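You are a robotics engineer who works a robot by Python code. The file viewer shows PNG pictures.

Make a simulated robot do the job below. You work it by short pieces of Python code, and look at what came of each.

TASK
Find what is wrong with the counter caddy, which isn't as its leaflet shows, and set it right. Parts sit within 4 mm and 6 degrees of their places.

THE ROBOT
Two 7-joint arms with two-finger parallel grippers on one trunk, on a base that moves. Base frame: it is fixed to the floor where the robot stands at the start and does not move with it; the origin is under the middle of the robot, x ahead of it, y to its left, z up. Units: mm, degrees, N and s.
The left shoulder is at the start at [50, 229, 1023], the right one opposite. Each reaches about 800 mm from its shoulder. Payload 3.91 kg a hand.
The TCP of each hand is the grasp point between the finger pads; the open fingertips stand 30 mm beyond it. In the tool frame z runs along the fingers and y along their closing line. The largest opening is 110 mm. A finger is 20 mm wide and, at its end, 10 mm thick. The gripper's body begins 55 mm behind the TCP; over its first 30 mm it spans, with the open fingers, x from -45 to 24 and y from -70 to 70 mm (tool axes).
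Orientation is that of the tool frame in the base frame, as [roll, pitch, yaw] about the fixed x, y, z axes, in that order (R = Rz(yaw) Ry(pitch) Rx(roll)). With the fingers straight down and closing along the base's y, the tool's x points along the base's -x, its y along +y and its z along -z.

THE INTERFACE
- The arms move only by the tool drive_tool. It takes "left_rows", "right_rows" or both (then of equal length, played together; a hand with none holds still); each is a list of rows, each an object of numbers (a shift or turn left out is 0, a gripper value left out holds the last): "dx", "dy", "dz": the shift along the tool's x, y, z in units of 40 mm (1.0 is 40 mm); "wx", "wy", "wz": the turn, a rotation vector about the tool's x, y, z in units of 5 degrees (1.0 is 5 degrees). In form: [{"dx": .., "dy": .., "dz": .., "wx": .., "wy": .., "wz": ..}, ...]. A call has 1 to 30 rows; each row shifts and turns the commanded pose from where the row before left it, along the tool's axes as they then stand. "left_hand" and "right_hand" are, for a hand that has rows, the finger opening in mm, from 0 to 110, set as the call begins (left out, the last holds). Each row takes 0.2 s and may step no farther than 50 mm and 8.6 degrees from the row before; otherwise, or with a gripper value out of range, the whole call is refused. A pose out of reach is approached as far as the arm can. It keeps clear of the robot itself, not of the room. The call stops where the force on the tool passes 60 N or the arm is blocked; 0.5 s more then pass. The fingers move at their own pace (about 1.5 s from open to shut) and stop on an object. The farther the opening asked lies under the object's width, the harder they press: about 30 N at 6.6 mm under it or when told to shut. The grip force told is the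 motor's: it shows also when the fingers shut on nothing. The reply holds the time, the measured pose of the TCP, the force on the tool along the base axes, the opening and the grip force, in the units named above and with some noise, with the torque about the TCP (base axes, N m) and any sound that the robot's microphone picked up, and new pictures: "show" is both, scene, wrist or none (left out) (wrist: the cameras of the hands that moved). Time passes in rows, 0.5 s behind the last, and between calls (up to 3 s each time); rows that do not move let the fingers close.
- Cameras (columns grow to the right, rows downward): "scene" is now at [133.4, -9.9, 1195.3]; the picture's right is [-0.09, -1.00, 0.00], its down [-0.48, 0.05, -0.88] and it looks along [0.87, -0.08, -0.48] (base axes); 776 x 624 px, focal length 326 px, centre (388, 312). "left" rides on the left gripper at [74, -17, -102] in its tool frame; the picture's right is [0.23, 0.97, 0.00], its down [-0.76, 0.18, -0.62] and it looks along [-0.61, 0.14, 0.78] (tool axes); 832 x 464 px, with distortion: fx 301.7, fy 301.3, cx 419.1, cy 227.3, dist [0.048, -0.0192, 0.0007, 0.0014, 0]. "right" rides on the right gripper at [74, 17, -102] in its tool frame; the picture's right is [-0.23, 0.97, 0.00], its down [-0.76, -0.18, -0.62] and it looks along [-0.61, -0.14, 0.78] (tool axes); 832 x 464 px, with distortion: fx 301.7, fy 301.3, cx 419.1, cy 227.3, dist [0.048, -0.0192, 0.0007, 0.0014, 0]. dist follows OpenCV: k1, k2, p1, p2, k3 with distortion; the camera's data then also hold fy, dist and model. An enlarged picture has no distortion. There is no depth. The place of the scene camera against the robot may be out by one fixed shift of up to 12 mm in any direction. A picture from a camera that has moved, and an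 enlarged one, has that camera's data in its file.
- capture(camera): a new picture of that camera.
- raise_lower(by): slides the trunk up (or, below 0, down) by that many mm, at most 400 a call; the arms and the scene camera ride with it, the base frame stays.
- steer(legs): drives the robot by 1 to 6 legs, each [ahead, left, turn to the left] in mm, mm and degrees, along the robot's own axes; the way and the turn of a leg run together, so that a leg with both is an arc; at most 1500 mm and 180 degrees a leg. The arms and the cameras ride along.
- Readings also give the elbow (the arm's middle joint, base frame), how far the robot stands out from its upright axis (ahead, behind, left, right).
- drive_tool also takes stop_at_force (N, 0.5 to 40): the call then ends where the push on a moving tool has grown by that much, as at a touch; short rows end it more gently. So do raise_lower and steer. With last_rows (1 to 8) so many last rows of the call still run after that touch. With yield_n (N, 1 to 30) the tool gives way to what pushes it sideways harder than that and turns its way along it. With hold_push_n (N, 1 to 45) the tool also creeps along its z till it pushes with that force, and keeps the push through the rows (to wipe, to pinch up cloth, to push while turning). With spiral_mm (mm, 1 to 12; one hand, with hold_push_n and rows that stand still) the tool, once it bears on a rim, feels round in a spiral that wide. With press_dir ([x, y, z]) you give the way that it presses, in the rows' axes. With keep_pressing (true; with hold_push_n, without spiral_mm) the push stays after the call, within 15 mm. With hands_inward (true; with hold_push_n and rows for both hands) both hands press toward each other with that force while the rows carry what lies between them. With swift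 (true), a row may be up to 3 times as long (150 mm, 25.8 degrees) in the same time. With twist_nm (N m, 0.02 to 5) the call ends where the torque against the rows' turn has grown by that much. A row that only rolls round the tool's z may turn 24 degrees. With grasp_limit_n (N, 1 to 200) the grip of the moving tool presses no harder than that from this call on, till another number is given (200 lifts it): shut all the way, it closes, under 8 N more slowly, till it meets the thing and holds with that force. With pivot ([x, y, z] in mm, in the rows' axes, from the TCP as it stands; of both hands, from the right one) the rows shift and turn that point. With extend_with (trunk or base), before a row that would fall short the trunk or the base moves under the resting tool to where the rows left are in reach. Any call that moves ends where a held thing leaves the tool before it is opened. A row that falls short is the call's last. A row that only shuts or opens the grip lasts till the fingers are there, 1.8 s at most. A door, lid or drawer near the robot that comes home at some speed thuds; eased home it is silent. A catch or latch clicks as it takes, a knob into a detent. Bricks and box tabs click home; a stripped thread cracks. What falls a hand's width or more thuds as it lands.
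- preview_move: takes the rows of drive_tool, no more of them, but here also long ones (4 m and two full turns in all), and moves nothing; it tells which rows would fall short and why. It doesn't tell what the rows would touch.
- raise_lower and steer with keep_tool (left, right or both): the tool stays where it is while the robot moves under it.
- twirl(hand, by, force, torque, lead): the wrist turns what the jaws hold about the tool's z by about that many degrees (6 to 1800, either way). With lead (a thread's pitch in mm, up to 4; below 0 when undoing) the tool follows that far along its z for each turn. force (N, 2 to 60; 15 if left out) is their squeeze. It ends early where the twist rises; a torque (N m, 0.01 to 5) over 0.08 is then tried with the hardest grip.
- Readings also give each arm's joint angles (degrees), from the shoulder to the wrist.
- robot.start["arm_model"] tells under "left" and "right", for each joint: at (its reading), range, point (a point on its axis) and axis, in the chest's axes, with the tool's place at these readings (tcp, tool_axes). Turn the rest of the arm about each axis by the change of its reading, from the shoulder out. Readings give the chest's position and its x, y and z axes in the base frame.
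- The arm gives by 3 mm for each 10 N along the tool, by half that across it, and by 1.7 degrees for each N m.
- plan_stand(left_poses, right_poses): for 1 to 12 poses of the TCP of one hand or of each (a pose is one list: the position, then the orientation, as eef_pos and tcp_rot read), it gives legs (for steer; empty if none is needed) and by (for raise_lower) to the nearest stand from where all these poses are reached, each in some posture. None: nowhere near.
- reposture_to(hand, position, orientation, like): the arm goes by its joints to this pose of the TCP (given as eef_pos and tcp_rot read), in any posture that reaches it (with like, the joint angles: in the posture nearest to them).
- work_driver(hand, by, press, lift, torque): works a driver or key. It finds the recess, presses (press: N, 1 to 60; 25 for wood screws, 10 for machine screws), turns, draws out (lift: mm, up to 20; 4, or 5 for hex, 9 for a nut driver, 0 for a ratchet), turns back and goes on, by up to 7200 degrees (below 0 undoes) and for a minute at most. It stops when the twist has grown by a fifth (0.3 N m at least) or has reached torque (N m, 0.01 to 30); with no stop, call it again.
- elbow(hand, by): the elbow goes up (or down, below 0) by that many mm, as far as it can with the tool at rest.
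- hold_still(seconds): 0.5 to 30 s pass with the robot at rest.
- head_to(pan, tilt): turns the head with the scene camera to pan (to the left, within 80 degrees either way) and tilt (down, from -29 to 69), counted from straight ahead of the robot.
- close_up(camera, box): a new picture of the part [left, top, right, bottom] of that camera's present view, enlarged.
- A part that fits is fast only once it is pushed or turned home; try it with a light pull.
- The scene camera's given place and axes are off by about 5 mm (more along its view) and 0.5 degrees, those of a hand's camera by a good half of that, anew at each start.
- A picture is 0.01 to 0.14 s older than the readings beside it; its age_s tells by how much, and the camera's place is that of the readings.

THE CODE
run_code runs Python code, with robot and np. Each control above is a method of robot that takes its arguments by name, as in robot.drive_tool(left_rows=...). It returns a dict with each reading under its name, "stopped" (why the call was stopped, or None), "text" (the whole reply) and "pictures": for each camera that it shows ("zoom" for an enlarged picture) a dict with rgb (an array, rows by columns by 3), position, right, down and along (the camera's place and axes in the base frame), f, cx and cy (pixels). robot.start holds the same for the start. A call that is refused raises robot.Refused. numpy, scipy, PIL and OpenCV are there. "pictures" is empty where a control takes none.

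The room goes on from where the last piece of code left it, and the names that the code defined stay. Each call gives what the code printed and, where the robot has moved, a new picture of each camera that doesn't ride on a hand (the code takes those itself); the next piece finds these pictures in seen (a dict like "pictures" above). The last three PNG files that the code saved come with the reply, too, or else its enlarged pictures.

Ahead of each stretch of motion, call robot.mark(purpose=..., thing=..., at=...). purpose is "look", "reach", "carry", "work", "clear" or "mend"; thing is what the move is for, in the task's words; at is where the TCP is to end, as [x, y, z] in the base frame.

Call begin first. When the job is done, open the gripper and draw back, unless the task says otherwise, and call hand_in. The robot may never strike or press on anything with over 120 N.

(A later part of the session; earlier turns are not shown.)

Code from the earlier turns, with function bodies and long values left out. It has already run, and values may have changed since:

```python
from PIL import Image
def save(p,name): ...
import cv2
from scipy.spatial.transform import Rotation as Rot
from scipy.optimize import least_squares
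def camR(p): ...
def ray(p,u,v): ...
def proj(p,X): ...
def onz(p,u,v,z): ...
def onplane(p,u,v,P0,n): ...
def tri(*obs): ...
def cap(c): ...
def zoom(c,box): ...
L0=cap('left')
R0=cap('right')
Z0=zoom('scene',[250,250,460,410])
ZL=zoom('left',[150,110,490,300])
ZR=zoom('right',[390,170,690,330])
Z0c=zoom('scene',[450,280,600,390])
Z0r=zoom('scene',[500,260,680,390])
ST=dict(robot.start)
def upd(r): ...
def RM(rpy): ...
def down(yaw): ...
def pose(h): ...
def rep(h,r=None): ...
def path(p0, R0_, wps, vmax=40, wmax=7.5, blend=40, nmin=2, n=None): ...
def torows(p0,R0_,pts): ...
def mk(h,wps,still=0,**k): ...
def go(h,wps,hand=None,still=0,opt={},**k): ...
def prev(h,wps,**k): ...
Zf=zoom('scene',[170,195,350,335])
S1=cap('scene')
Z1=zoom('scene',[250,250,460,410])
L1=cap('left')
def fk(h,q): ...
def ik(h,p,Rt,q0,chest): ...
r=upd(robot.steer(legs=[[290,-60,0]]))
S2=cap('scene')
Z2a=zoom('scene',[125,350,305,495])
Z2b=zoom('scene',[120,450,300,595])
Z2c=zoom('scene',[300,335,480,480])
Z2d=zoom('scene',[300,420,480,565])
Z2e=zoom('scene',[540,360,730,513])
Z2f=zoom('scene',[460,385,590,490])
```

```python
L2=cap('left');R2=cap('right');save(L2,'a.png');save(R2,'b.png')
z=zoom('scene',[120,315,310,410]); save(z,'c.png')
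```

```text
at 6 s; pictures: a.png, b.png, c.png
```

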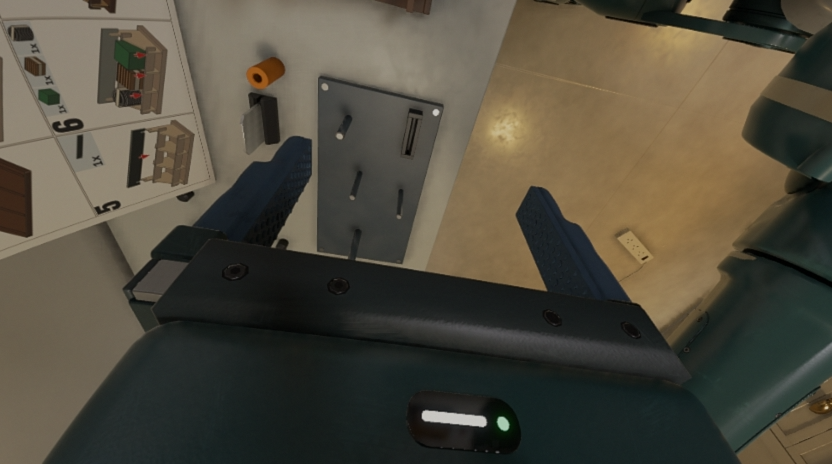

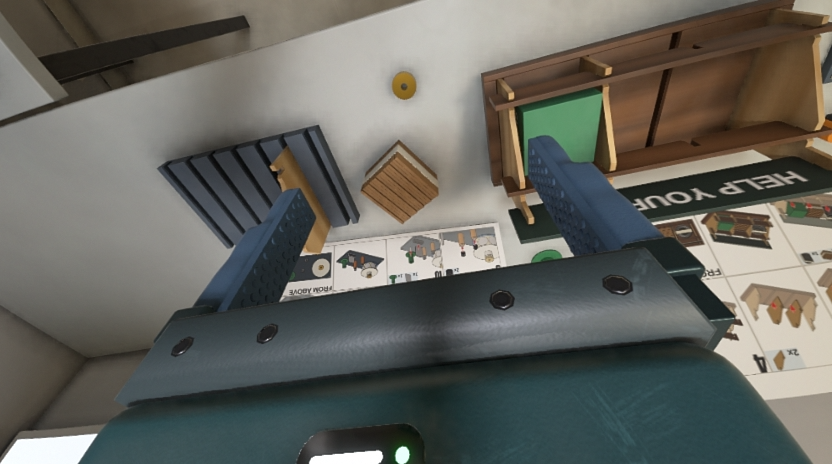

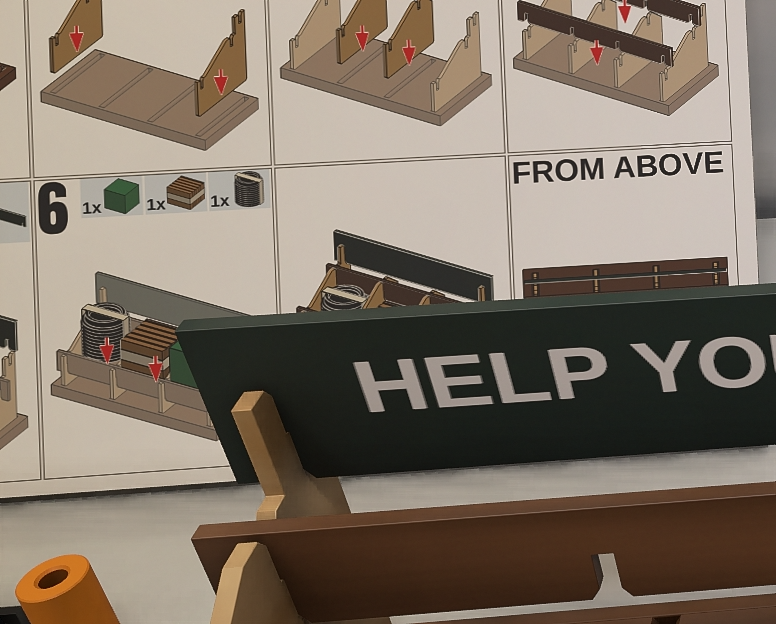

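```python
R2a=zoom('right',[440,40,800,250]); save(R2a,'a.png')
R2b=zoom('right',[140,115,400,260]); save(R2b,'b.png')
R2c=zoom('right',[330,125,560,255]); save(R2c,'c.png')
```

```text
at 6 s; pictures: a.png, b.png, c.png
```

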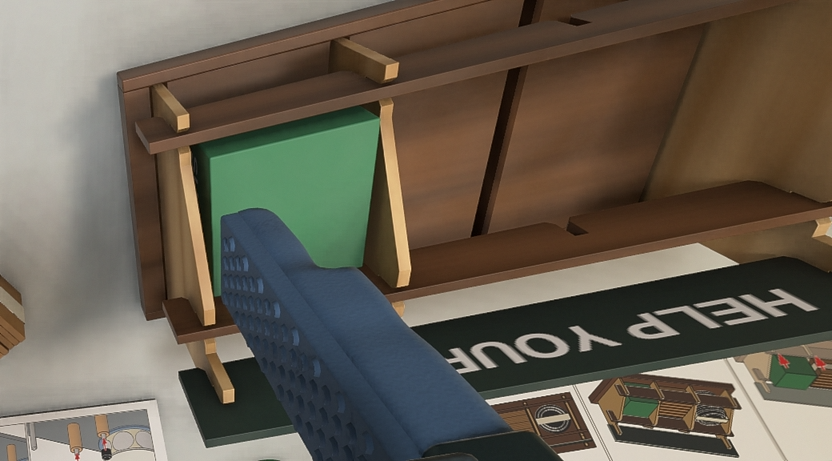

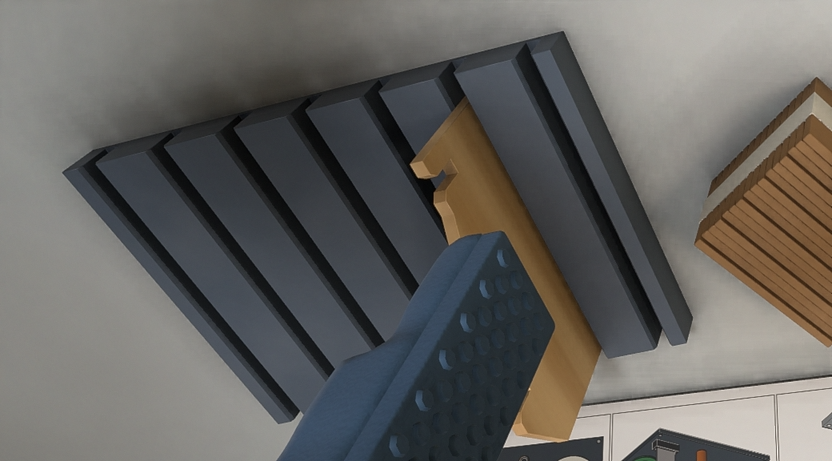

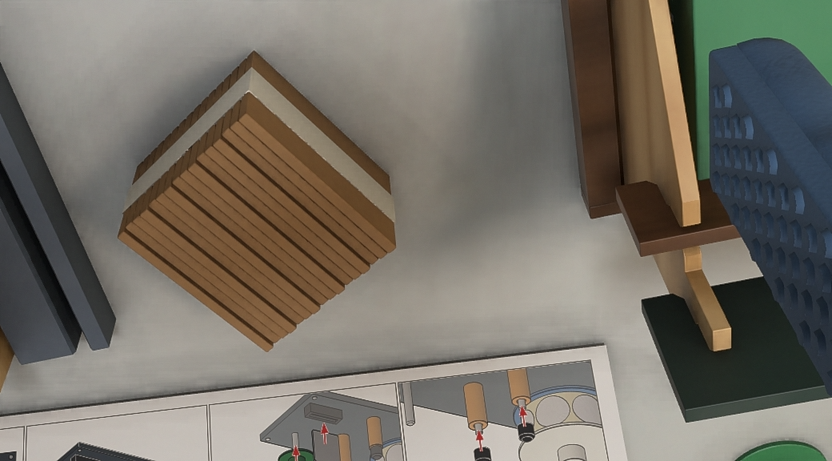

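```python
z=zoom('right',[640,195,790,270]); Image.fromarray(z['rgb']).rotate(180).save('a.png')
R2d=zoom('right',[660,0,832,100]); save(R2d,'b.png')
L2a=zoom('left',[300,0,460,125]); save(L2a,'c.png')
```

```text
at 6 s; pictures: a.png, b.png, c.png
```

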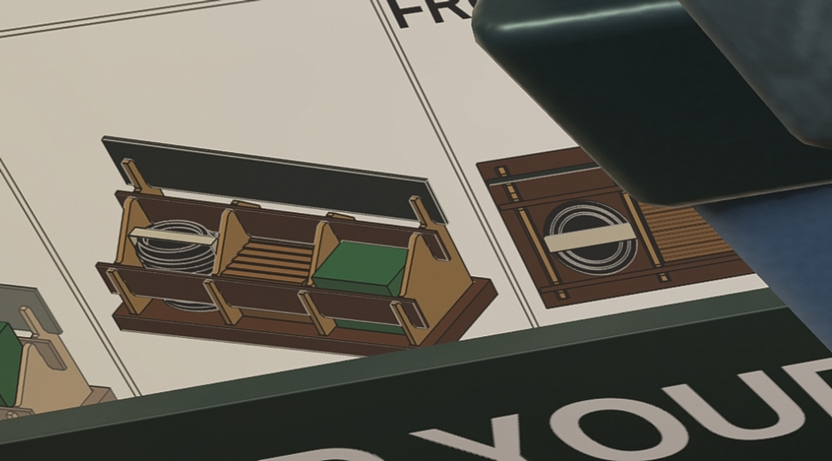

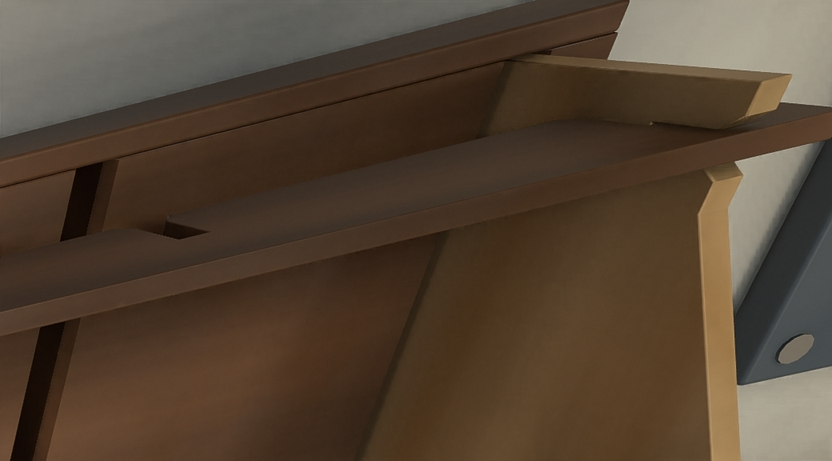

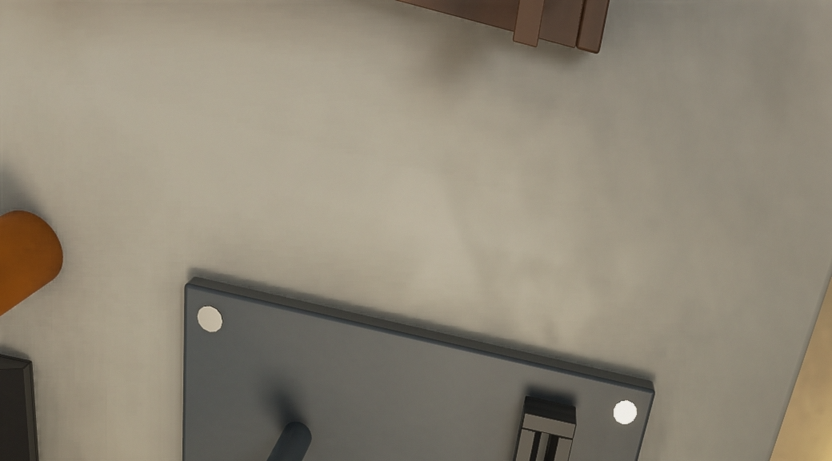

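```python
G2=zoom('scene',[500,150,776,372]); save(G2,'a.png')
GR1=zoom('right',[150,170,490,370]); save(GR1,'b.png')
GR2=zoom('right',[400,120,740,320]); save(GR2,'c.png')
PR2=pose('right');PL2=pose('left')
```

```text
at 6 s; pictures: a.png, b.png, c.png
```

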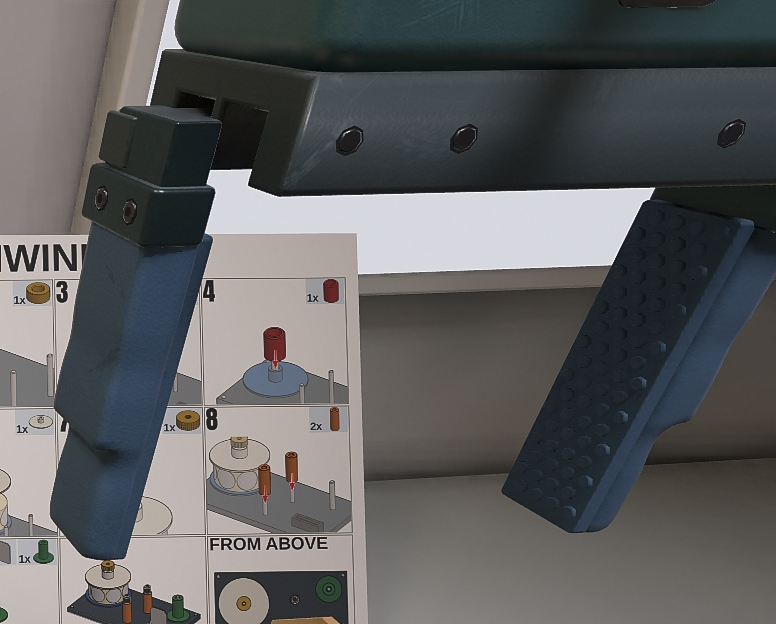

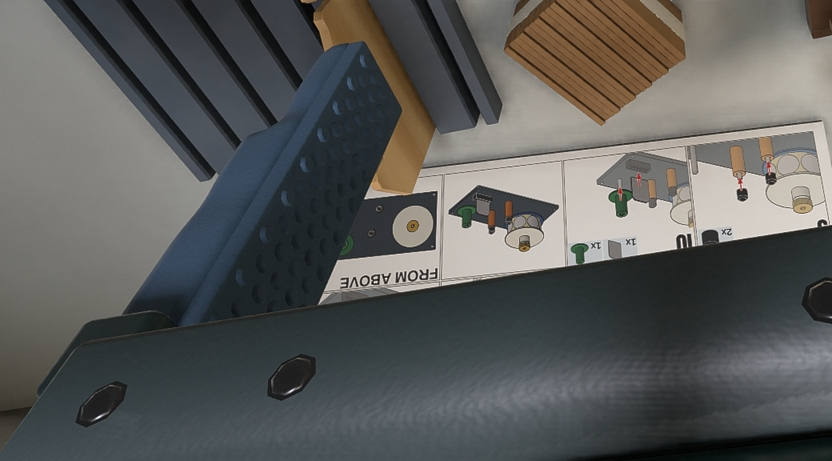

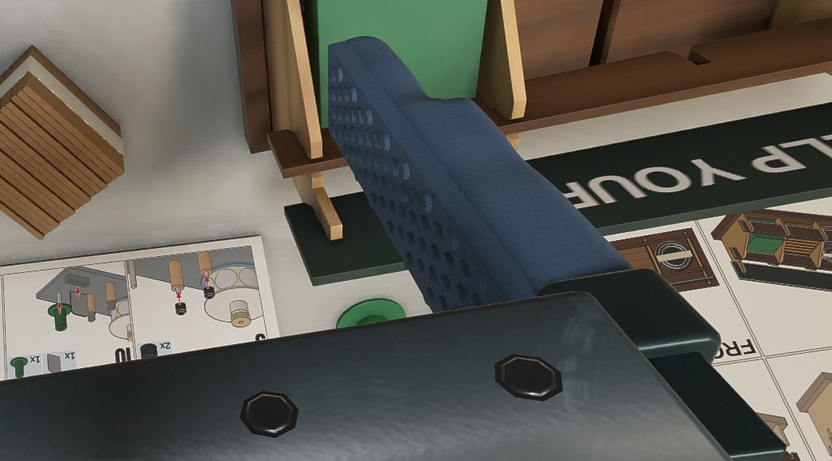

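```python
GL1=zoom('left',[100,115,440,315]); save(GL1,'b.png')
GL2=zoom('left',[400,160,740,360]); save(GL2,'c.png')
```

```text
at 6 s; pictures: b.png, c.png
```

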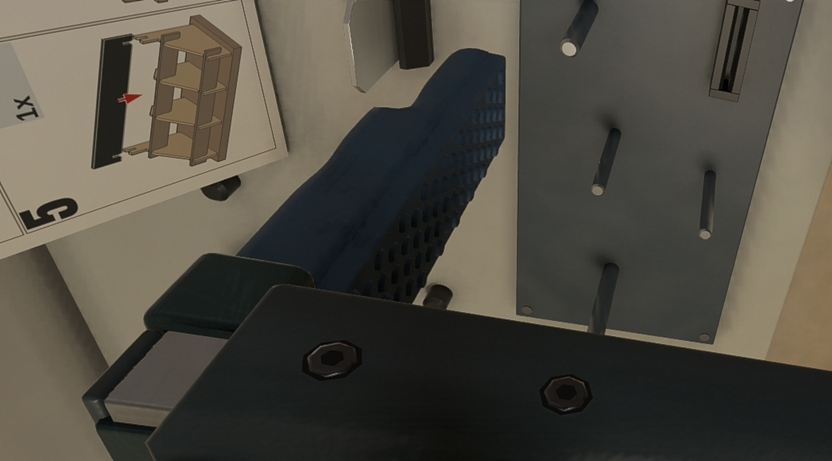

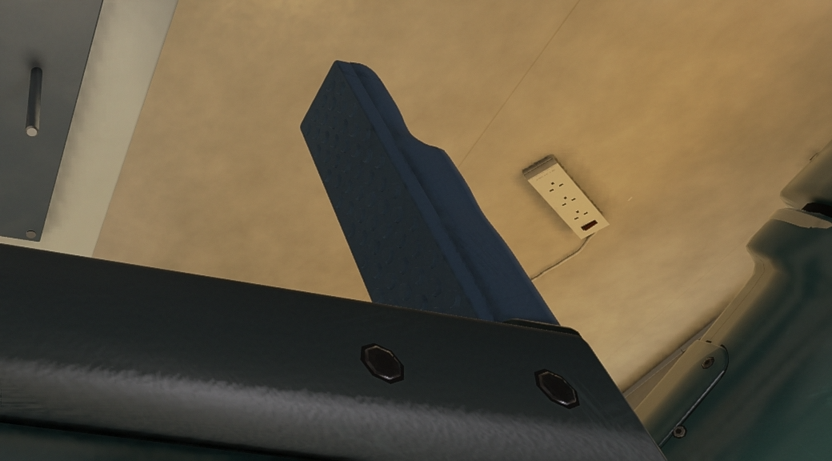

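```python
PAR=dict(cx=635,cy=8,yaw=1,zt=750,bw=172,bh=20,bd=190,rl=170,t=6.5,rh=42,uf=28,zf=835,ub=130,zb=875,sl=170,us=160,zs=935,sh=60,vf=0,vb=0,vs=0,
 sx=18,sz=-66,sy1=52,sy2=28,fx=10,fz=30)
PRI=dict(fx=(10,.7),fz=(30,.5),vf=(0,1),vb=(0,1),vs=(0,1))
for c,st,sr in(('scene',7,.5),('left',3,.3),('right',3,.3)):
    for i in range(3):
        PAR[c+'t%d'%i]=0;PRI[c+'t%d'%i]=(0,st);PAR[c+'r%d'%i]=0;PRI[c+'r%d'%i]=(0,sr)
def corr(p,c,P=None,g=None):
    P=P or PAR;R=camR(p);U,_,V=np.linalg.svd(R);R=U@V
    t=np.array([P[c+'t%d'%i] for i in range(3)]);r=np.array([P[c+'r%d'%i] for i in range(3)])
    if g is not None and g+'t0' in P:
        t=t+np.array([P[g+'t%d'%i] for i in range(3)]);r=r+np.array([P[g+'r%d'%i] for i in range(3)])
    R2_=Rot.from_rotvec(np.radians(r)).as_matrix()@R
    q=dict(p);q['position']=np.array(p['position'])+R.T@t;q['right'],q['down'],q['along']=R2_;return q
def C(P,u,v,z):
    a=np.radians(P['yaw']);return np.array([P['cx']+u*np.cos(a)-v*np.sin(a),P['cy']+u*np.sin(a)+v*np.cos(a),P['zt']+z])
OBS=[]
def add(p,c,g,lst,sig=1.2,T=None):
    if g is not None and g+'t0' not in PAR:
        for i in range(3):
            PAR[g+'t%d'%i]=0;PRI[g+'t%d'%i]=(0,.5);PAR[g+'r%d'%i]=0;PRI[g+'r%d'%i]=(0,.06)
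    for e,u,v in lst: OBS.append((p,c,g,e,compile(e,'e','eval'),u,v,sig,T))
def free(n,X):
    for k,x in zip('xyz',X):PAR[n+k]=float(x)
    return 'A(%sx,%sy,%sz)'%(n,n,n)
def ev(code,P,T=None):
    env=dict(P);env['C']=lambda u,v,z:C(P,u,v,z);env['A']=lambda *a:np.array(a)
    env['K']=lambda u,v,z:np.array([P['kx'],P['ky'],P['zt']+z])+Rot.from_euler('z',P['kyaw'],degrees=True).apply([u,v,0])
    if T is not None: env['T']=lambda *a:T[0]+T[1].apply(a)
    return eval(code,env)
def resid(P):
    out=[];cache={}
    for p,c,g,e,code,u,v,sig,T in OBS:
        k=(id(p),g)
        if k not in cache:cache[k]=corr(p,c,P,g)
        out+=list((proj(cache[k],ev(code,P,T))[0]-[u,v])/sig)
    return out
def solve(show=2.5):
    ks=list(PAR)
    def f(x):
        P=dict(zip(ks,x));return np.array(resid(P)+[(P[k]-m)/s for k,(m,s) in PRI.items()])
    s=least_squares(f,[PAR[k] for k in ks],loss='soft_l1',f_scale=2)
    PAR.update(zip(ks,s.x));sd=np.sqrt(np.diag(np.linalg.pinv(s.jac.T@s.jac)))
    print(' '.join('%s=%.2f(%.1f)'%(k,PAR[k],d) for k,d in zip(ks,sd) if not k.startswith('g_')))
    r=np.array(resid(PAR)).reshape(-1,2);print('rms',np.sqrt((r**2).mean()))
    for o,rr in zip(OBS,r):
        if np.linalg.norm(rr)>show:print(o[1],o[2],o[3],o[5],o[6],rr*o[7])
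bFLt,bFLb,bFRt,bFRb='C(0,bw,bh)','C(0,bw,0)','C(0,-bw,bh)','C(0,-bw,0)'
def pt(part,face,side,lev):
    u={'f':'uf','b':'ub','s':'us'}[part]+('-t/2' if face=='F' else '+t/2')
    v={'f':'vf','b':'vb','s':'vs'}[part]+('+' if side=='L' else '-')+('sl' if part=='s' else 'rl')
    z={'f':'zf','b':'zb','s':'zs'}[part]+'-zt'+('' if lev=='t' else ('-sh' if part=='s' else '-rh'))
    return 'C(%s,%s,%s)'%(u,v,z)
q=lambda s:pt(*s)
add(Z1,'scene','g_s0',[(bFLt,57,504),(bFLb,64,538),(bFRt,709,460),(bFRb,706,493),(q('fFLt'),46.5,385.5),(q('fFRt'),706,347),(q('fFLb'),59,449),(q('fFRb'),702,408),(q('bFLt'),73,225),(q('bFRt'),671,198),(q('bFLb'),83,288),(q('sFLt'),65,110),(q('sFRt'),667,87),(q('sFLb'),82,209),(q('sFRb'),662,184)])
add(Z2a,'scene','g_s2',[(q('sFLt'),164,73),(q('sBLt'),171,62),(q('sFLb'),229,234),(q('bFLt'),181,292),(q('bBLt'),188,279)])
add(Z2b,'scene','g_s2',[(q('fFLt'),64,280),(q('fBLt'),77,257),(q('fFLb'),122,370),(bFLt,108,491),(bFLb,137,534)])
add(Z2c,'scene','g_s2',[(q('sFRt'),565,66),(q('sBRt'),562,56),(q('sFRb'),553,220),(q('bFRt'),573,269),(q('bBRt'),570,257),(q('bFRb'),565,361)])
add(Z2d,'scene','g_s2',[(q('fFRt'),644,271),(q('fBRt'),639,252),(q('fFRb'),632,361),(bFRt,648,469),(bFRb,641,513)])
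add(R2a,'right','g_r2',[(bFRt,118,80),(bFRb,117,72),(q('fFRt'),148,144),(q('fBRt'),150,154),(q('fFRb'),135,123)])
add(R2c,'right','g_r2',[(q('bFRt'),640,245),(q('bBRt'),642,256),(q('bFRb'),615,187),(q('sFRt'),686,410),(q('sBRt'),687,421),(q('sFRb'),641,300),('C(bd,-bw,bh)',591,218)])
add(L2a,'left','g_l2',[(q('fBLt'),513,41),(q('fFLt'),536,46),(bFLt,599,53)],sig=2)
add(ZL,'left','g_l0',[(bFLt,748,237),(bFRt,127,121),(bFLb,745,215),(bFRb,147,103),(q('fFLt'),747,327),(q('fFRt'),67,214)])
add(ZR,'right','g_r0',[(bFLt,769,134),(bFRt,214,230),(bFLb,749,113),(bFRb,212,207)])
# rack and sleeves
PAR.update(kx=660,ky=-411,kyaw=0,kh=20,kd=190,kw=262)
add(Z2e,'scene','g_s2',[('K(0,0,0)',341,607),('K(0,0,kh)',365,563),('K(kd,0,kh)',67,175),('K(kd,0,0)',53,215),('K(kd,-kw,kh)',614,130)])
add(Z0r,'scene','g_s0',[('K(0,0,0)',218,496),('K(0,0,kh)',227,458),('K(0,-kw,kh)',717,425),('K(0,-kw,0)',698,462),('K(kd,-kw,kh)',478,261)])
add(R2b,'right','g_r2',[('K(0,0,0)',564,31),('K(0,0,kh)',552,49),('K(kd,0,kh)',686,343),('K(kd,0,0)',693,318),('K(0,-kw,kh)',62,173),('K(kd,-kw,kh)',279,423)])
for n,a,b,c in [('e1',(456,405),(250,93),(240,306)),('e2',(145,176),(397,246),(80,221)),('e3',(636,241),(118,236),(353,248)),('e4',(331,44),(268,352),(192,173)),('e5',(402,579),(254,50),(218,426))]:
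    e=free(n,tri((Z2f,*a),(R2c,*b))[0]);add(Z2f,'scene','g_s2',[(e,*a)],sig=2.5);add(R2c,'right','g_r2',[(e,*b)],sig=2);add(Z0c,'scene','g_s0',[(e,*c)],sig=2.5)
PL0=(np.array(robot.start['left_eef_pos']),RM(robot.start['left_tcp_rot']))
s1,s2,s3,s4='T(sx,sy1,sz)','T(sx,sy2,sz)','T(sx,-sy2,sz)','T(sx,-sy1,sz)'
add(Zf,'scene','g_s0',[(s1,186,250),(s2,282,248),(s3,511,242),(s4,602,239),('T(fx,55,fz)',258,581),('T(-fx,55,fz)',279,543)],T=PL0,sig=2.5)
add(G2,'scene','g_s2',[(s1,349,139),(s2,463,138),(s3,731,133),('T(fx,-55,fz)',571,533),('T(-fx,-55,fz)',501,492),('T(fx,55,fz)',125,557)],T=PR2,sig=2.5)
add(GR1,'right',None,[('T(fx,-55,fz)',363,41),('T(-fx,-55,fz)',402,110),(s4,101,404),(s3,291,377)],T=PR2,sig=2)
add(GR2,'right',None,[('T(fx,55,fz)',328,43),('T(-fx,55,fz)',329,126),(s2,269,414),(s1,528,377)],T=PR2,sig=2)
add(GL1,'left',None,[('T(fx,-55,fz)',506,55),('T(-fx,-55,fz)',505,137),(s4,332,360),(s3,566,394)],T=PL2,sig=2)
add(GL2,'left',None,[('T(fx,55,fz)',336,60),('T(-fx,55,fz)',300,127),(s2,382,363),(s1,557,388)],T=PL2,sig=2)
import time;t0=time.time();solve();print(time.time()-t0)
```

```text
cx=627.95(0.6) cy=6.87(0.4) yaw=0.53(0.1) zt=759.27(1.0) bw=169.93(0.3) bh=21.96(0.4) bd=164.36(0.8) rl=168.28(0.3) t=5.24(0.2) rh=39.73(0.3) uf=20.18(0.3) zf=842.38(0.8) ub=115.37(0.5) zb=882.75(0.9) sl=168.15(0.3) us=142.91(0.7) zs=940.14(0.9) sh=61.58(0.4) vf=0.11(0.2) vb=0.12(0.2) vs=0.01(0.2) sx=22.33(0.3) sz=-63.15(0.6) sy1=45.73(0.2) sy2=25.10(0.1) fx=9.52(0.2) fz=29.98(0.5) scenet0=-0.66(0.6) scener0=-0.15(0.1) scenet1=5.32(0.7) scener1=-0.01(0.1) scenet2=-1.10(0.6) scener2=-0.03(0.1) leftt0=-3.10(0.2) leftr0=0.02(0.1) leftt1=1.36(0.4) leftr1=0.07(0.1) leftt2=-3.27(0.5) leftr2=-0.11(0.1) rightt0=2.63(0.2) rightr0=0.08(0.1) rightt1=-1.33(0.4) rightr1=-0.09(0.1) rightt2=3.04(0.5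) rightr2=0.01(0.1) kx=643.47(0.8) ky=-400.77(0.8) kyaw=0.53(0.1) kh=22.98(0.4) kd=169.55(0.5) kw=256.14(0.8) e1x=685.50(2.2) e1y=-288.63(1.4) e1z=825.07(2.3) e2x=763.26(1.7) e2y=-247.20(0.9) e2z=820.95(1.9) e3x=732.94(1.6) e3y=-360.03(1.4) e3z=818.98(2.0) e4x=805.66(2.2) e4y=-314.99(1.3) e4z=820.18(2.3) e5x=691.42(1.4) e5y=-292.86(1.0) e5z=758.66(2.0)
rms 0.7396083555005142
right g_r2 C(0,-bw,bh) 118 80 [4.5 1. ]
scene g_s2 A(e1x,e1y,e1z) 456 405 [ 1.4 10.1]
right g_r2 A(e1x,e1y,e1z) 250 93 [1.1 9.7]
12.012971878051758
at 6 s; pictures: none, as the robot has not moved
```

```python
def Ci(X):
    a=np.radians(PAR['yaw']);d=np.array(X)-[PAR['cx'],PAR['cy'],0];return np.array([d[0]*np.cos(a)+d[1]*np.sin(a),-d[0]*np.sin(a)+d[1]*np.cos(a),d[2]])
def Cw(u,v,z): return C(PAR,u,v,z-PAR['zt'])
def Kw(u,v,z): return np.array([PAR['kx'],PAR['ky'],z])+Rot.from_euler('z',PAR['kyaw'],degrees=True).apply([u,v,0])
def Ki(X): return Rot.from_euler('z',-PAR['kyaw'],degrees=True).apply(np.array(X)-[PAR['kx'],PAR['ky'],0])
e=corr(Z2e,'scene',g='g_s2');rb=corr(R2b,'right',g='g_r2');zk=PAR['zt']+PAR['kh']
print('rack top edges');print([Ki(onz(e,u,v,zk)) for u,v in [(365,563),(387,562),(418,558),(499,549),(531,545),(608,536),(640,533),(716,525),(748,521)]])
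nx=Kw(1,0,0)-Kw(0,0,0);ny=Kw(0,1,0)-Kw(0,0,0)
print('slot bottom',[Ki(onplane(e,u,v,Kw(0,0,0),nx)) for u,v in [(375,597),(395,595),(484,585),(503,583),(590,573),(609,570),(696,561),(714,559)]])
print('slots R',[Ki(onz(rb,u,v,zk)) for u,v in [(534,53),(513,58),(458,71),(436,77),(381,90),(361,96),(308,109),(287,115),(236,128),(215,133),(166,146),(146,152),(97,164),(78,169)]])
ft=tri((e,540,391),(rb,424,161),(corr(Z0c,'scene',g='g_s0'),663,291));print(Ki(ft[0]),ft[1])
ft2=tri((e,557,389),(rb,409,164),(corr(Z0c,'scene',g='g_s0'),676,290));print(Ki(ft2[0]),ft2[1])
bt=tri((e,232,44),(rb,568,440));print(Ki(bt[0]),bt[1])
vv=Ki(ft[0])[1]
for u,v in [(181,178),(232,44),(305,39),(318,52),(306,96),(318,110),(332,78),(343,74),(360,92),(474,324),(490,340),(472,389),(490,408),(524,373),(540,391),(473,512)]: print((u,v),Ki(onplane(e,u,v,Kw(0,vv,0),ny)))
a=corr(Z2a,'scene',g='g_s2');b=corr(Z2b,'scene',g='g_s2');d=corr(Z2d,'scene',g='g_s2');c=corr(Z2c,'scene',g='g_s2');zb0=PAR['zt']+PAR['bh']
print('groove',[Ci(onz(p,u,v,zb0)) for p,u,v in[(a,667,376),(a,695,374),(b,583,410),(b,623,406),(b,631,200),(b,665,198)]])
print('front rail slot',[Ci(onplane(b,u,v,Cw(PAR['uf']-2.7,0,0),nx)) for u,v in[(569,277),(596,275),(580,312),(607,309),(573,322),(621,317)]])
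print('back rail slot',[Ci(onplane(a,u,v,Cw(PAR['ub']-2.7,0,0),nx)) for u,v in[(603,310),(625,308),(605,357),(647,353)]])
for zz in (839,842):print('horns',[Ci(onz(p,u,v,zz)) for p,u,v in[(b,107,318),(b,133,315),(d,183,358),(d,208,356),(d,576,319),(d,598,317)]])
```

```text
rack top edges
[array([  0.1,   0.1, 782.3]), array([ -0.3,  -7. , 782.3]), array([ -0.1, -17.6, 782.3]), array([ -0.2, -45.4, 782.3]), array([ -0. , -56.6, 782.3]), array([  0.1, -83.6, 782.3]), array([ -0.1, -94.7, 782.3]), array([  -0.2, -121.5,  782.3]), array([  -0.1, -133.1,  782.3])]
slot bottom [array([  0. , -10.7, 762.5]), array([  0. , -17.7, 762.4]), array([  0. , -49. , 762.3]), array([  0. , -55.8, 762.2]), array([  0. , -86.8, 762.2]), array([  0. , -93.3, 762.7]), array([   0. , -125.1,  762.2]), array([   0. , -131.7,  762.1])]
slots R [array([ -0.3,  -7.7, 782.3]), array([ -0.4, -17.9, 782.3]), array([ -0.7, -44.8, 782.3]), array([ -0.5, -55.9, 782.3]), array([ -0.9, -83.4, 782.3]), array([ -0.5, -93.9, 782.3]), array([  -0.6, -121.3,  782.3]), array([  -0.3, -132.5,  782.3]), array([  -0.3, -159.7,  782.3]), array([  -0.4, -170.9,  782.3]), array([  -0.1, -197.8,  782.3]), array([   0.3, -209.2,  782.3]), array([   0.2, -236.5,  782.3]), array([   0.3, -247.3,  782.3])]
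[ 15.  -48.8 837.4] [0.2, 0.4, 0.2]
[ 15.1 -54.8 837.4] [0.2, 0.4, 0.3]
[166.2 -50.7 850.8] [0.0, 0.0]
(181, 178) [164.  -48.8 780.9]
(232, 44) [164.3 -48.8 852.6]
(305, 39) [135.2 -48.8 878.2]
(318, 52) [128.2 -48.8 877.7]
(306, 96) [125.7 -48.8 859. ]
(318, 110) [119.1 -48.8 858. ]
(332, 78) [119.1 -48.8 873.1]
(343, 74) [115.8 -48.8 877.7]
(360, 92) [107.2 -48.8 876.8]
(474, 324) [ 39.7 -48.8 837.9]
(490, 340) [ 33.4 -48.8 837.8]
(472, 389) [ 30.9 -48.8 817.7]
(490, 408) [ 23.8 -48.8 817.7]
(524, 373) [ 20.9 -48.8 838.1]
(540, 391) [ 14.8 -48.8 837.5]
(473, 512) [ 12.9 -48.8 780.8]
groove [array([157.8,  55.3, 781.2]), array([157.6,  45.5, 781.2]), array([  6.5,  55.3, 781.2]), array([  6.4,  45. , 781.2]), array([ 63.7,  55.2, 781.2]), array([ 63.3,  45.2, 781.2])]
front rail slot [array([ 17.5,  53.7, 822.1]), array([ 17.5,  47. , 821.8]), array([ 17.5,  53.9, 806.4]), array([ 17.5,  47. , 806.4]), array([ 17.5,  56.5, 802.3]), array([ 17.5,  44.2, 802.2])]
back rail slot [array([112.7,  53.5, 862.4]), array([112.7,  47. , 862.5]), array([112.7,  56.4, 842.5]), array([112.7,  43.7, 842.7])]
horns [array([  9. , 155.4, 839. ]), array([  9.1, 149.6, 839. ]), array([  9.1, -46.8, 839. ]), array([  9. , -53.1, 839. ]), array([   8.6, -147.9,  839. ]), array([   8.5, -153.7,  839. ])]
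horns [array([  7.1, 153.5, 842. ]), array([  7.2, 147.7, 842. ]), array([  7.3, -47.1, 842. ]), array([  7.1, -53.3, 842. ]), array([   6.8, -147.3,  842. ]), array([   6.7, -153. ,  842. ])]
at 6 s; pictures: none, as the robot has not moved
```

```python
s2=corr(S2,'scene',g='g_s2')
print('leaflet2 corner',onz(s2,631,390,759.3),'leaflet1',onz(s2,67,412,759.3))
for zz in (848,851,854): print('green',[Ci(onz(p,u,v,zz)) for p,u,v in[(c,225,370),(c,486,348),(d,227,246),(d,539,214)]])
YW=PAR['yaw']
gS=Cw(PAR['us'],0,946)
w=[(gS+[0,0,75],down(90+YW)),(gS+[0,0,40],None)]
r=prev('right',w)
robot.mark(purpose='reach',thing='sign of the caddy',at=gS.tolist())
r=go('right',w,hand=36)
R3=cap('right');PR3=pose('right');save(R3,'a.png')
Z3=zoom('scene',[220,270,400,415]);save(Z3,'b.png')
```

```text
leaflet2 corner [ 853.7 -579.8  759.3] leaflet1 [897.6 457.5 759.3]
green [array([116. , -58.8, 848. ]), array([ 116.3, -142.7,  848. ]), array([ 32.5, -58.6, 848. ]), array([  33. , -142.7,  848. ])]
green [array([113.2, -59. , 851. ]), array([ 113.5, -142.1,  851. ]), array([ 30.4, -58.7, 851. ]), array([  30.9, -142.1,  851. ])]
green [array([110.4, -59.1, 854. ]), array([ 110.7, -141.5,  854. ]), array([ 28.3, -58.9, 854. ]), array([  28.8, -141.5,  854. ])]
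every row is in reach
right pos [770.8   9.  986.3] rot [-179.9   -0.1   90.6] F [-0.7  0.3 -0.3] T [0.0, 0.01, 0.01] w 36.2 g 0.2 stop None t 9.5
at 10 s; pictures: scene, a.png, b.png
```

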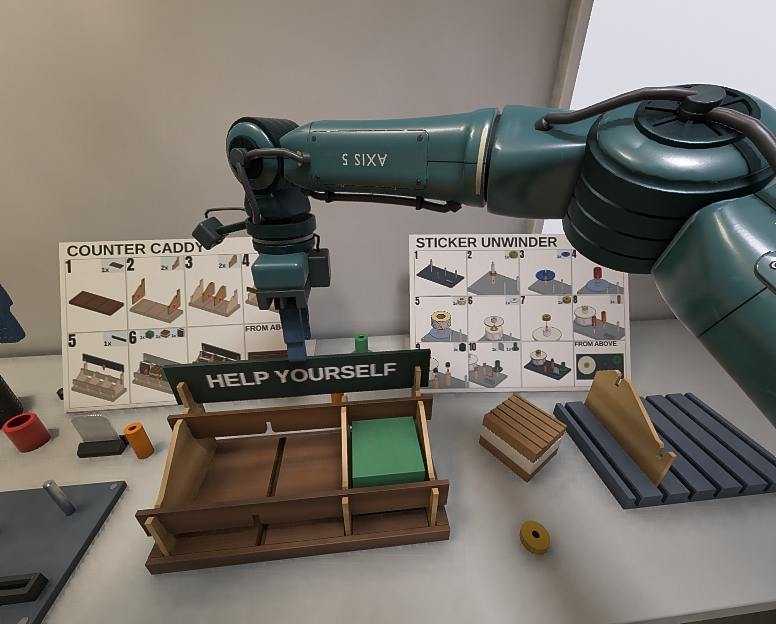

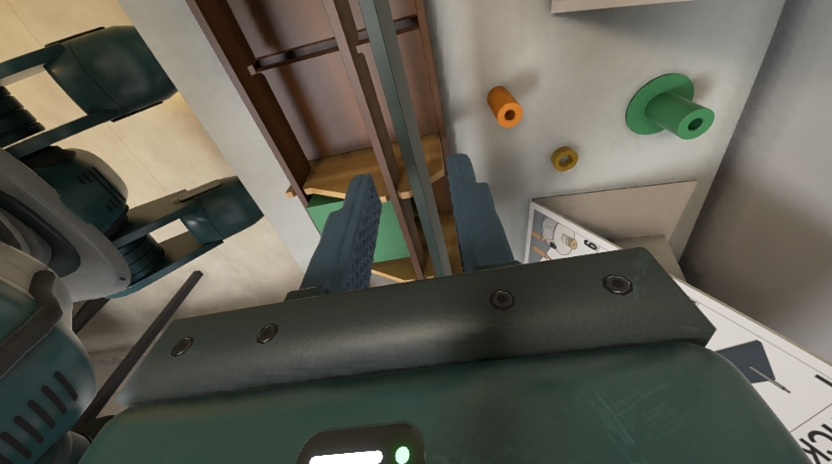

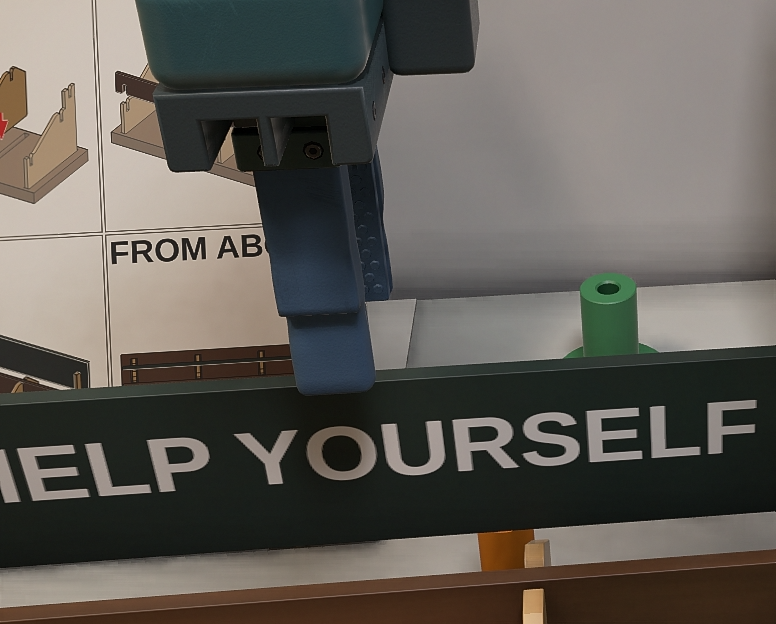

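```python
def draw(p,lines,name,col=(0,255,255)):
    im=np.ascontiguousarray(p['rgb'].copy())
    for L in lines:
        L=np.array(L,float)
        for a_,b_ in zip(L[:-1],L[1:]):
            n=max(2,int(np.linalg.norm(b_-a_)/1.5));X=a_+np.linspace(0,1,n)[:,None]*(b_-a_)
            cc=(X-p['position'])@camR(p).T;X=X[(cc[:,2]>10)&(np.hypot(cc[:,0],cc[:,1])<1.7*cc[:,2])]
            if len(X)==0:continue
            for u,v in proj(p,X):
                if 0<=u<im.shape[1] and 0<=v<im.shape[0]:cv2.circle(im,(int(round(u)),int(round(v))),1,col,-1)
    Image.fromarray(im).save(name)
def rect(u0,u1,v0,v1,z,F=Cw): return [F(u0,v0,z),F(u1,v0,z),F(u1,v1,z),F(u0,v1,z),F(u0,v0,z)]
R3z=zoom('right',[200,0,560,200]);p=corr(R3z,'right')
P=PAR
draw(p,[rect(P['us']-3,P['us']+3,-168,168,P['zs']),rect(P['ub']-3,P['ub']+3,-168,168,P['zb']),rect(P['uf']-3,P['uf']+3,-168,168,P['zf']),rect(6.5,157.7,45.1,55.3,781.2),rect(0,164.4,-170,170,781.2)],'a.png')
R3g=zoom('right',[235,0,435,110]);save(R3g,'b.png')
```

```text
at 10 s; pictures: a.png, b.png
```

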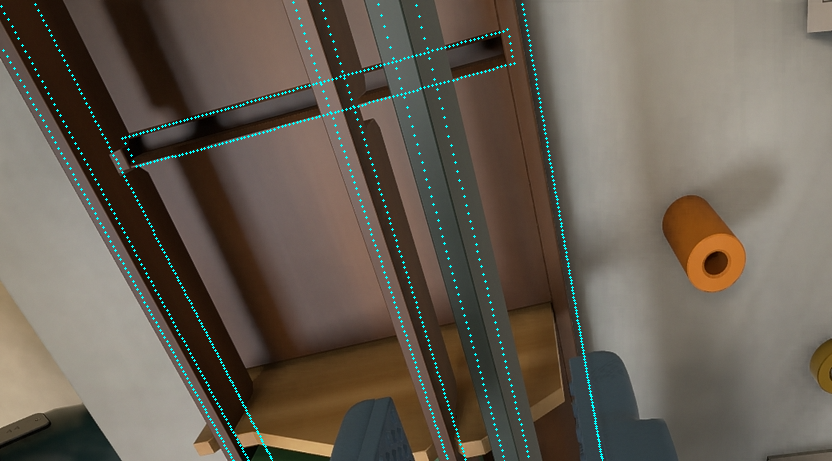

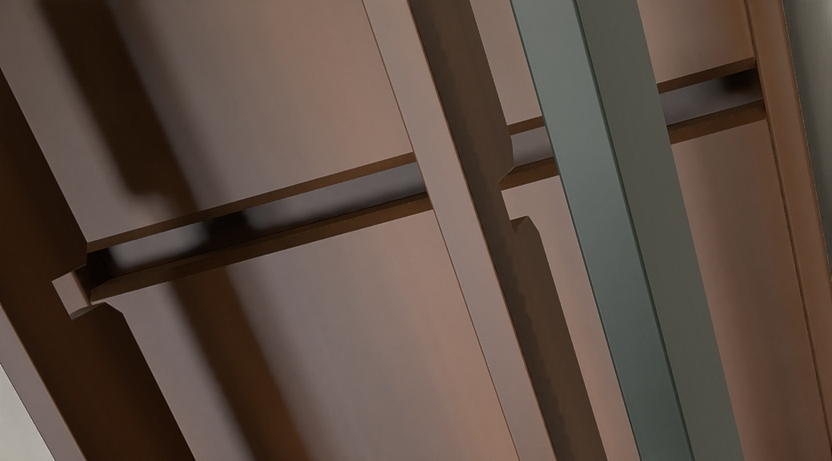

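```python
NL=[0]
def fv(v0=0):
    NL[0]+=1;n='g_v%d'%NL[0];PAR[n]=float(v0);return n
def edge(p,cam,part,face,u,v,lev='t'):
    z={'f':'zf','b':'zb','s':'zs'}[part];uu={'f':'uf','b':'ub','s':'us'}[part]+('-t/2' if face=='F' else '+t/2')
    v0=Ci(onz(corr(p,cam),u,v,PAR[z]))[1]
    return ('C(%s,%s,%s-zt)'%(uu,fv(v0),z),u,v)
PAR.update(gu0=6.5,gu1=157.7,gv=50.2,gw=5.1)
add(R3g,'right','g_r3',[edge(R3g,'right','s','F',511,1),edge(R3g,'right','s','B',572,1),edge(R3g,'right','s','F',638,460),edge(R3g,'right','s','B',692,460),edge(R3g,'right','b','F',362,1),edge(R3g,'right','b','B',406,1),edge(R3g,'right','b','F',515,460),edge(R3g,'right','b','B',555,460),
 ('C(gu1,gv+gw,bh)',755,56),('C(gu1,gv-gw,bh)',767,118)],sig=1.5)
add(Z2a,'scene','g_s2',[('C(gu1,gv+gw,bh)',667,376),('C(gu1,gv-gw,bh)',695,374)])
add(Z2b,'scene','g_s2',[('C(gu0,gv+gw,bh)',583,410),('C(gu0,gv-gw,bh)',623,406)])
OBS[:]=[o for o in OBS if 'e1x' not in o[3] and not(o[5]==118 and o[6]==80)]
R3f=zoom('right',[310,135,510,245]);save(R3f,'a.png')
p=corr(R3f,'right');print(proj(p,[PR3[0]+PR3[1].apply([x,y,30]) for x in(9.5,-9.5) for y in(-18.1,18.1)]))
p=corr(Z3,'scene');print(proj(p,[PR3[0]+PR3[1].apply([x,y,30]) for x in(9.5,-9.5) for y in(-28,18.1)]))
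solve()
```

```text
[[264.2 168.1]
 [577.7 102. ]
 [313.2 301.6]
 [604.2 245.1]]
[[296.  391.9]
 [320.3 299.9]
 [366.4 387.5]
 [384.  296.4]]
code17:43: RuntimeWarning: invalid value encountered in sqrt
  PAR.update(zip(ks,s.x));sd=np.sqrt(np.diag(np.linalg.pinv(s.jac.T@s.jac)))
cx=627.14(0.4) cy=7.15(0.3) yaw=0.54(0.1) zt=760.25(0.9) bw=169.55(0.3) bh=22.00(0.4) bd=163.74(0.7) rl=167.87(0.2) t=5.45(0.1) rh=39.54(0.3) uf=20.12(0.3) zf=843.28(0.8) ub=114.78(0.3) zb=883.82(0.7) sl=167.77(0.2) us=142.52(0.3) zs=940.84(0.7) sh=61.37(0.3) vf=0.05(0.2) vb=-0.00(0.2) vs=-0.09(0.2) sx=22.31(0.3) sz=-63.21(0.6) sy1=45.76(0.2) sy2=25.11(0.1) fx=9.53(0.2) fz=29.99(0.5) scenet0=-0.64(0.6) scener0=-0.15(0.1) scenet1=5.31(0.7) scener1=0.03(0.1) scenet2=-1.20(0.6) scener2=-0.04(0.1) leftt0=-3.15(0.2) leftr0=0.01(0.1) leftt1=1.40(0.4) leftr1=0.03(0.1) leftt2=-3.34(0.5) leftr2=-0.14(0.1) rightt0=2.52(0.2) rightr0=0.06(0.1) rightt1=-1.28(0.4) rightr1=-0.17(0.1) rightt2=2.93(0.5) rightr2=0.03(0.1) kx=642.72(0.6) ky=-399.66(0.7) kyaw=0.56(0.1) kh=22.88(0.4) kd=169.13(0.4) kw=255.48(0.7) e1x=674.31(0.0) e1y=-281.58(0.0) e1z=827.14(nan) e2x=762.11(1.7) e2y=-246.38(0.9) e2z=821.87(1.9) e3x=731.99(1.6) e3y=-359.00(1.3) e3z=819.79(1.9) e4x=804.38(2.1) e4y=-313.95(1.3) e4z=821.12(2.2) e5x=690.47(1.3) e5y=-291.95(1.0) e5z=759.70(2.0) gu0=6.44(0.3) gu1=157.21(0.4) gv=50.07(0.2) gw=5.13(0.1)
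rms 0.582816398385108
at 10 s; pictures: a.png
```

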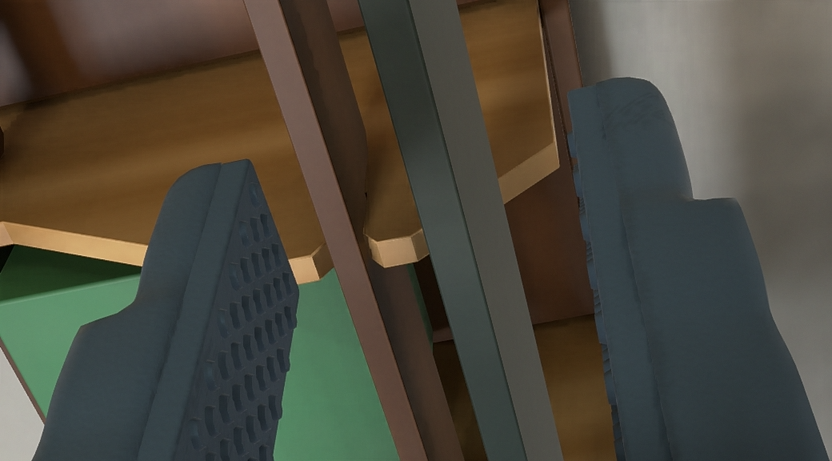

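```python
np.set_printoptions(precision=2,suppress=True,linewidth=160)
for n,p,T in [('R2',R2,PR2),('GR1',GR1,PR2),('GR2',GR2,PR2),('R2a',R2a,PR2),('R3',R3,PR3),('R3f',R3f,PR3),('R3g',R3g,PR3),('L2',L2,PL2),('GL1',GL1,PL2),('L0',L0,PL0)]:
    print(n,p['position'],T[1].inv().apply(p['position']-T[0]),100*T[1].inv().apply(p['along']),100*T[1].inv().apply(p['right']),p['f'],p['cx'],p['cy'])
for n,p in [('S2',S2),('Z2a',Z2a),('G2',G2),('Z3',Z3),('Z1',Z1),('Zf',Zf),('Z0',Z0)]:print(n,p['position'],100*p['along'])
r=robot.capture(camera='right');print(r.keys());print(r['text'])
```

```text
R2 [ 518.9 -223.8 1204.5] [  74.13   17.77 -103.6 ] [-60.8  -14.05  78.13] [-22.58  97.41  -0.05] 301.7 419.1 227.3
GR1 [ 518.9 -223.8 1204.5] [  74.13   17.77 -103.6 ] [-60.8  -14.05  78.13] [-22.58  97.41  -0.05] 701.7 640.0 132.8
GR2 [ 518.9 -223.8 1204.5] [  74.13   17.77 -103.6 ] [-60.8  -14.05  78.13] [-22.58  97.41  -0.05] 697.6 79.1 247.1
R2a [ 518.9 -223.8 1204.5] [  74.13   17.77 -103.6 ] [-60.8  -14.05  78.13] [-22.58  97.41  -0.05] 669.8 -18.4 410.4
R3 [ 786.7   83.6 1087.6] [  74.61   16.5  -101.2 ] [-60.63 -14.22  78.24] [-22.7   97.39   0.1 ] 301.7 419.1 227.3
R3f [ 786.7   83.6 1087.6] [  74.61   16.5  -101.2 ] [-60.63 -14.22  78.24] [-22.7   97.39   0.1 ] 1261.6 453.9 385.8
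R3g [ 786.7   83.6 1087.6] [  74.61   16.5  -101.2 ] [-60.63 -14.22  78.24] [-22.7   97.39   0.1 ] 1274.5 765.3 946.1
L2 [ 639.1  155.6 1172.5] [  75.33  -16.15 -102.97] [-60.69  14.07  78.22] [22.64 97.41  0.05] 301.7 419.1 227.3
GL1 [ 639.1  155.6 1172.5] [  75.33  -16.15 -102.97] [-60.69  14.07  78.22] [22.64 97.41  0.05] 697.8 751.9 258.5
L0 [ 399.    68.6 1131.9] [  72.22  -16.3  -102.23] [-60.57  14.24  78.29] [22.74 97.37 -0.11] 301.7 419.1 227.3
S2 [ 424.8  -70.  1195.6] [ 87.28  -8.35 -48.09]
Z2a [ 424.8  -70.  1195.6] [ 87.28  -8.35 -48.09]
G2 [ 424.8  -70.  1195.6] [ 87.28  -8.35 -48.09]
Z3 [ 425.1  -70.1 1196. ] [ 87.3   -8.35 -48.06]
Z1 [ 133.5   -9.9 1195.7] [ 87.3   -8.23 -48.07]
Zf [ 133.5   -9.9 1195.7] [ 87.3   -8.23 -48.07]
Z0 [ 133.4   -9.9 1195.3] [ 87.31  -8.23 -48.06]
dict_keys(['stopped', 'text', 'taken', 'pictures'])
taken
at 10 s; pictures: none, as the robot has not moved
```

```python
print('R',R2['position']-R0['position'],PR2[0]-robot.start['right_eef_pos'])
print('L',L2['position']-L1['position'],PL2[0]-[332.5,289.6,1069.9])
print('S',S2['position']-S1['position'])
OFF={'left':np.array([74,-17,-102.]),'right':np.array([74,17,-102.])}
def orth(M):
    U,_,V=np.linalg.svd(M);return U@V
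AX={}
for h,s in(('left',1),('right',-1)):
    al=np.array([-.6067,s*.1414,.7823]);rt=np.array([s*.227,.9739,0]);AX[h]=orth(np.array([rt,np.cross(al,rt),al]))
def camtcp(h,p):
    Rt=Rot.from_matrix(orth(camR(p)).T@AX[h]);return p['position']-Rt.apply(OFF[h]),Rt
for n,h,p,T in[('R0','right',R0,np.array(robot.start['right_eef_pos'])),('R2','right',R2,PR2[0]),('R3','right',R3,PR3[0]),('L0','left',L0,PL0[0]),('L1','left',L1,np.array([332.5,289.6,1069.9])),('L2','left',L2,PL2[0]),('Lnow','left',cap('left'),pose('left')[0])]:
    a_,b_=camtcp(h,p);print(n,a_,T,T-a_,b_.as_euler('xyz',degrees=True))
for h in('left','right'):
    print(h,np.array(ST['chest axes']).T@fk(h,ST[h+'_joint angles'])[0]+ST['chest position'])
print(gS+[0,0,40],camtcp('right',R2)[0]+gS+[0,0,40]-PR2[0])
```

```text
R [291.  -61.6   2. ] [290.1 -61.3  -0.2]
L [290.3 -63.7   0.6] [290.4 -59.   -0.6]
S [291.3 -60.1  -0.1]
R0 [ 301.92 -179.39 1100.55] [ 302.9 -180.4 1101.1] [ 0.98 -1.01  0.55] [179.98   0.04 179.82]
R2 [ 593.05 -240.82 1102.61] [ 593.  -241.7 1100.9] [-0.05 -0.88 -1.71] [179.99   0.09 179.97]
R3 [770.2    9.65 985.49] [770.8   9.  986.3] [ 0.6  -0.65  0.81] [-179.85   -0.12   90.6 ]
L0 [ 473.06   85.72 1029.96] [ 471.4   84.9 1029.8] [-1.66 -0.82 -0.16] [ 179.95    0.04 -179.97]
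L1 [ 331.2   292.97 1069.76] [ 332.5  289.6 1069.9] [ 1.3  -3.37  0.14] [179.78  -0.16 -89.84]
L2 [ 622.14  229.3  1070.27] [ 622.9  230.6 1069.3] [ 0.76  1.3  -0.97] [179.93  -0.19 -90.13]
Lnow [ 622.55  229.27 1070.36] [ 623.3  230.6 1069.4] [ 0.75  1.33 -0.96] [179.94  -0.2  -90.12]
left [ 622.76  229.59 1069.22]
right [770.19   9.13 984.92]
[770.85   8.21 986.  ] [770.9    9.08 987.71]
at 10 s; pictures: none, as the robot has not moved
```

```python
for k in('e1x','e1y','e1z'):PAR.pop(k)
for k in PRI:
    if k.startswith('g_') and k[-2]=='t':PRI[k]=(0,1.1 if k[2]!='s' else .6)
_add=add
def add(p,c,g,lst,sig=1.2,T=None):
    _add(p,c,g,lst,sig,T)
    if g:
        for i in range(3):PRI[g+'t%d'%i]=(0,1.1 if c!='scene' else .6)
new=[]
for o in OBS:
    o=list(o)
    if o[8] is not None and o[1]!='scene':o[8]=camtcp(o[1],o[0])
    elif o[8] is not None and o[0] is G2:o[8]=(np.array([593.5,-240.8,1101.0]),PR2[1])
    elif o[8] is not None and o[0] is Zf:o[8]=(np.array([472.4,85.5,1029.4]),PL0[1])
    new.append(tuple(o))
OBS[:]=new
add(R3f,'right',None,[('T(fx,-18.05,fz)',249,159),('T(-fx,-18.05,fz)',299,292),('T(fx,18.05,fz)',567,91)],T=camtcp('right',R3f),sig=3)
solve()
def tcp_g(h,p,g):
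    # TCP in the fitted frame, from the picture's fitted pose
    P=dict(PAR)
    for i in range(3):P[h+'t%d'%i]=0;P[h+'r%d'%i]=0
    return camtcp(h,corr(p,h,P,g))
T3=tcp_g('right',R3,'g_r3');print(T3[0],Ci(T3[0]),T3[1].as_euler('xyz',degrees=True),PAR['us'])
```

```text
cx=627.39(0.6) cy=7.38(0.4) yaw=0.56(0.1) zt=760.41(1.0) bw=169.41(0.3) bh=21.96(0.4) bd=163.50(0.8) rl=167.62(0.3) t=5.47(0.1) rh=39.53(0.3) uf=20.02(0.3) zf=843.49(0.9) ub=114.71(0.3) zb=883.79(0.8) sl=167.59(0.3) us=142.59(0.4) zs=940.65(0.8) sh=61.36(0.4) vf=0.02(0.2) vb=0.01(0.2) vs=-0.01(0.2) sx=22.33(0.3) sz=-62.89(0.6) sy1=45.54(0.2) sy2=25.00(0.1) fx=9.50(0.1) fz=30.02(0.5) scenet0=-1.44(0.7) scener0=-0.14(0.1) scenet1=5.26(0.8) scener1=-0.01(0.1) scenet2=-0.43(0.6) scener2=-0.01(0.1) leftt0=-2.05(0.2) leftr0=0.13(0.1) leftt1=0.85(0.4) leftr1=0.06(0.1) leftt2=-4.17(0.5) leftr2=-0.08(0.1) rightt0=3.35(0.2) rightr0=-0.00(0.1) rightt1=-0.47(0.4) rightr1=-0.14(0.1) rightt2=2.06(0.5) rightr2=0.08(0.1) kx=643.02(0.7) ky=-399.15(0.9) kyaw=0.58(0.1) kh=22.89(0.4) kd=169.02(0.5) kw=255.57(0.8) e2x=762.33(1.7) e2y=-245.87(0.9) e2z=821.92(2.0) e3x=732.35(1.6) e3y=-358.54(1.4) e3z=819.79(2.0) e4x=804.65(2.2) e4y=-313.45(1.4) e4z=821.13(2.3) e5x=690.69(1.3) e5y=-291.44(1.1) e5z=759.87(2.0) gu0=6.44(0.3) gu1=157.13(0.4) gv=50.00(0.3) gw=5.13(0.1)
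rms 0.5504959279265688
[770.97   9.37 984.76] [143.59   0.59 984.76] [-179.85   -0.13   90.63] 142.58619299284575
at 10 s; pictures: none, as the robot has not moved
```

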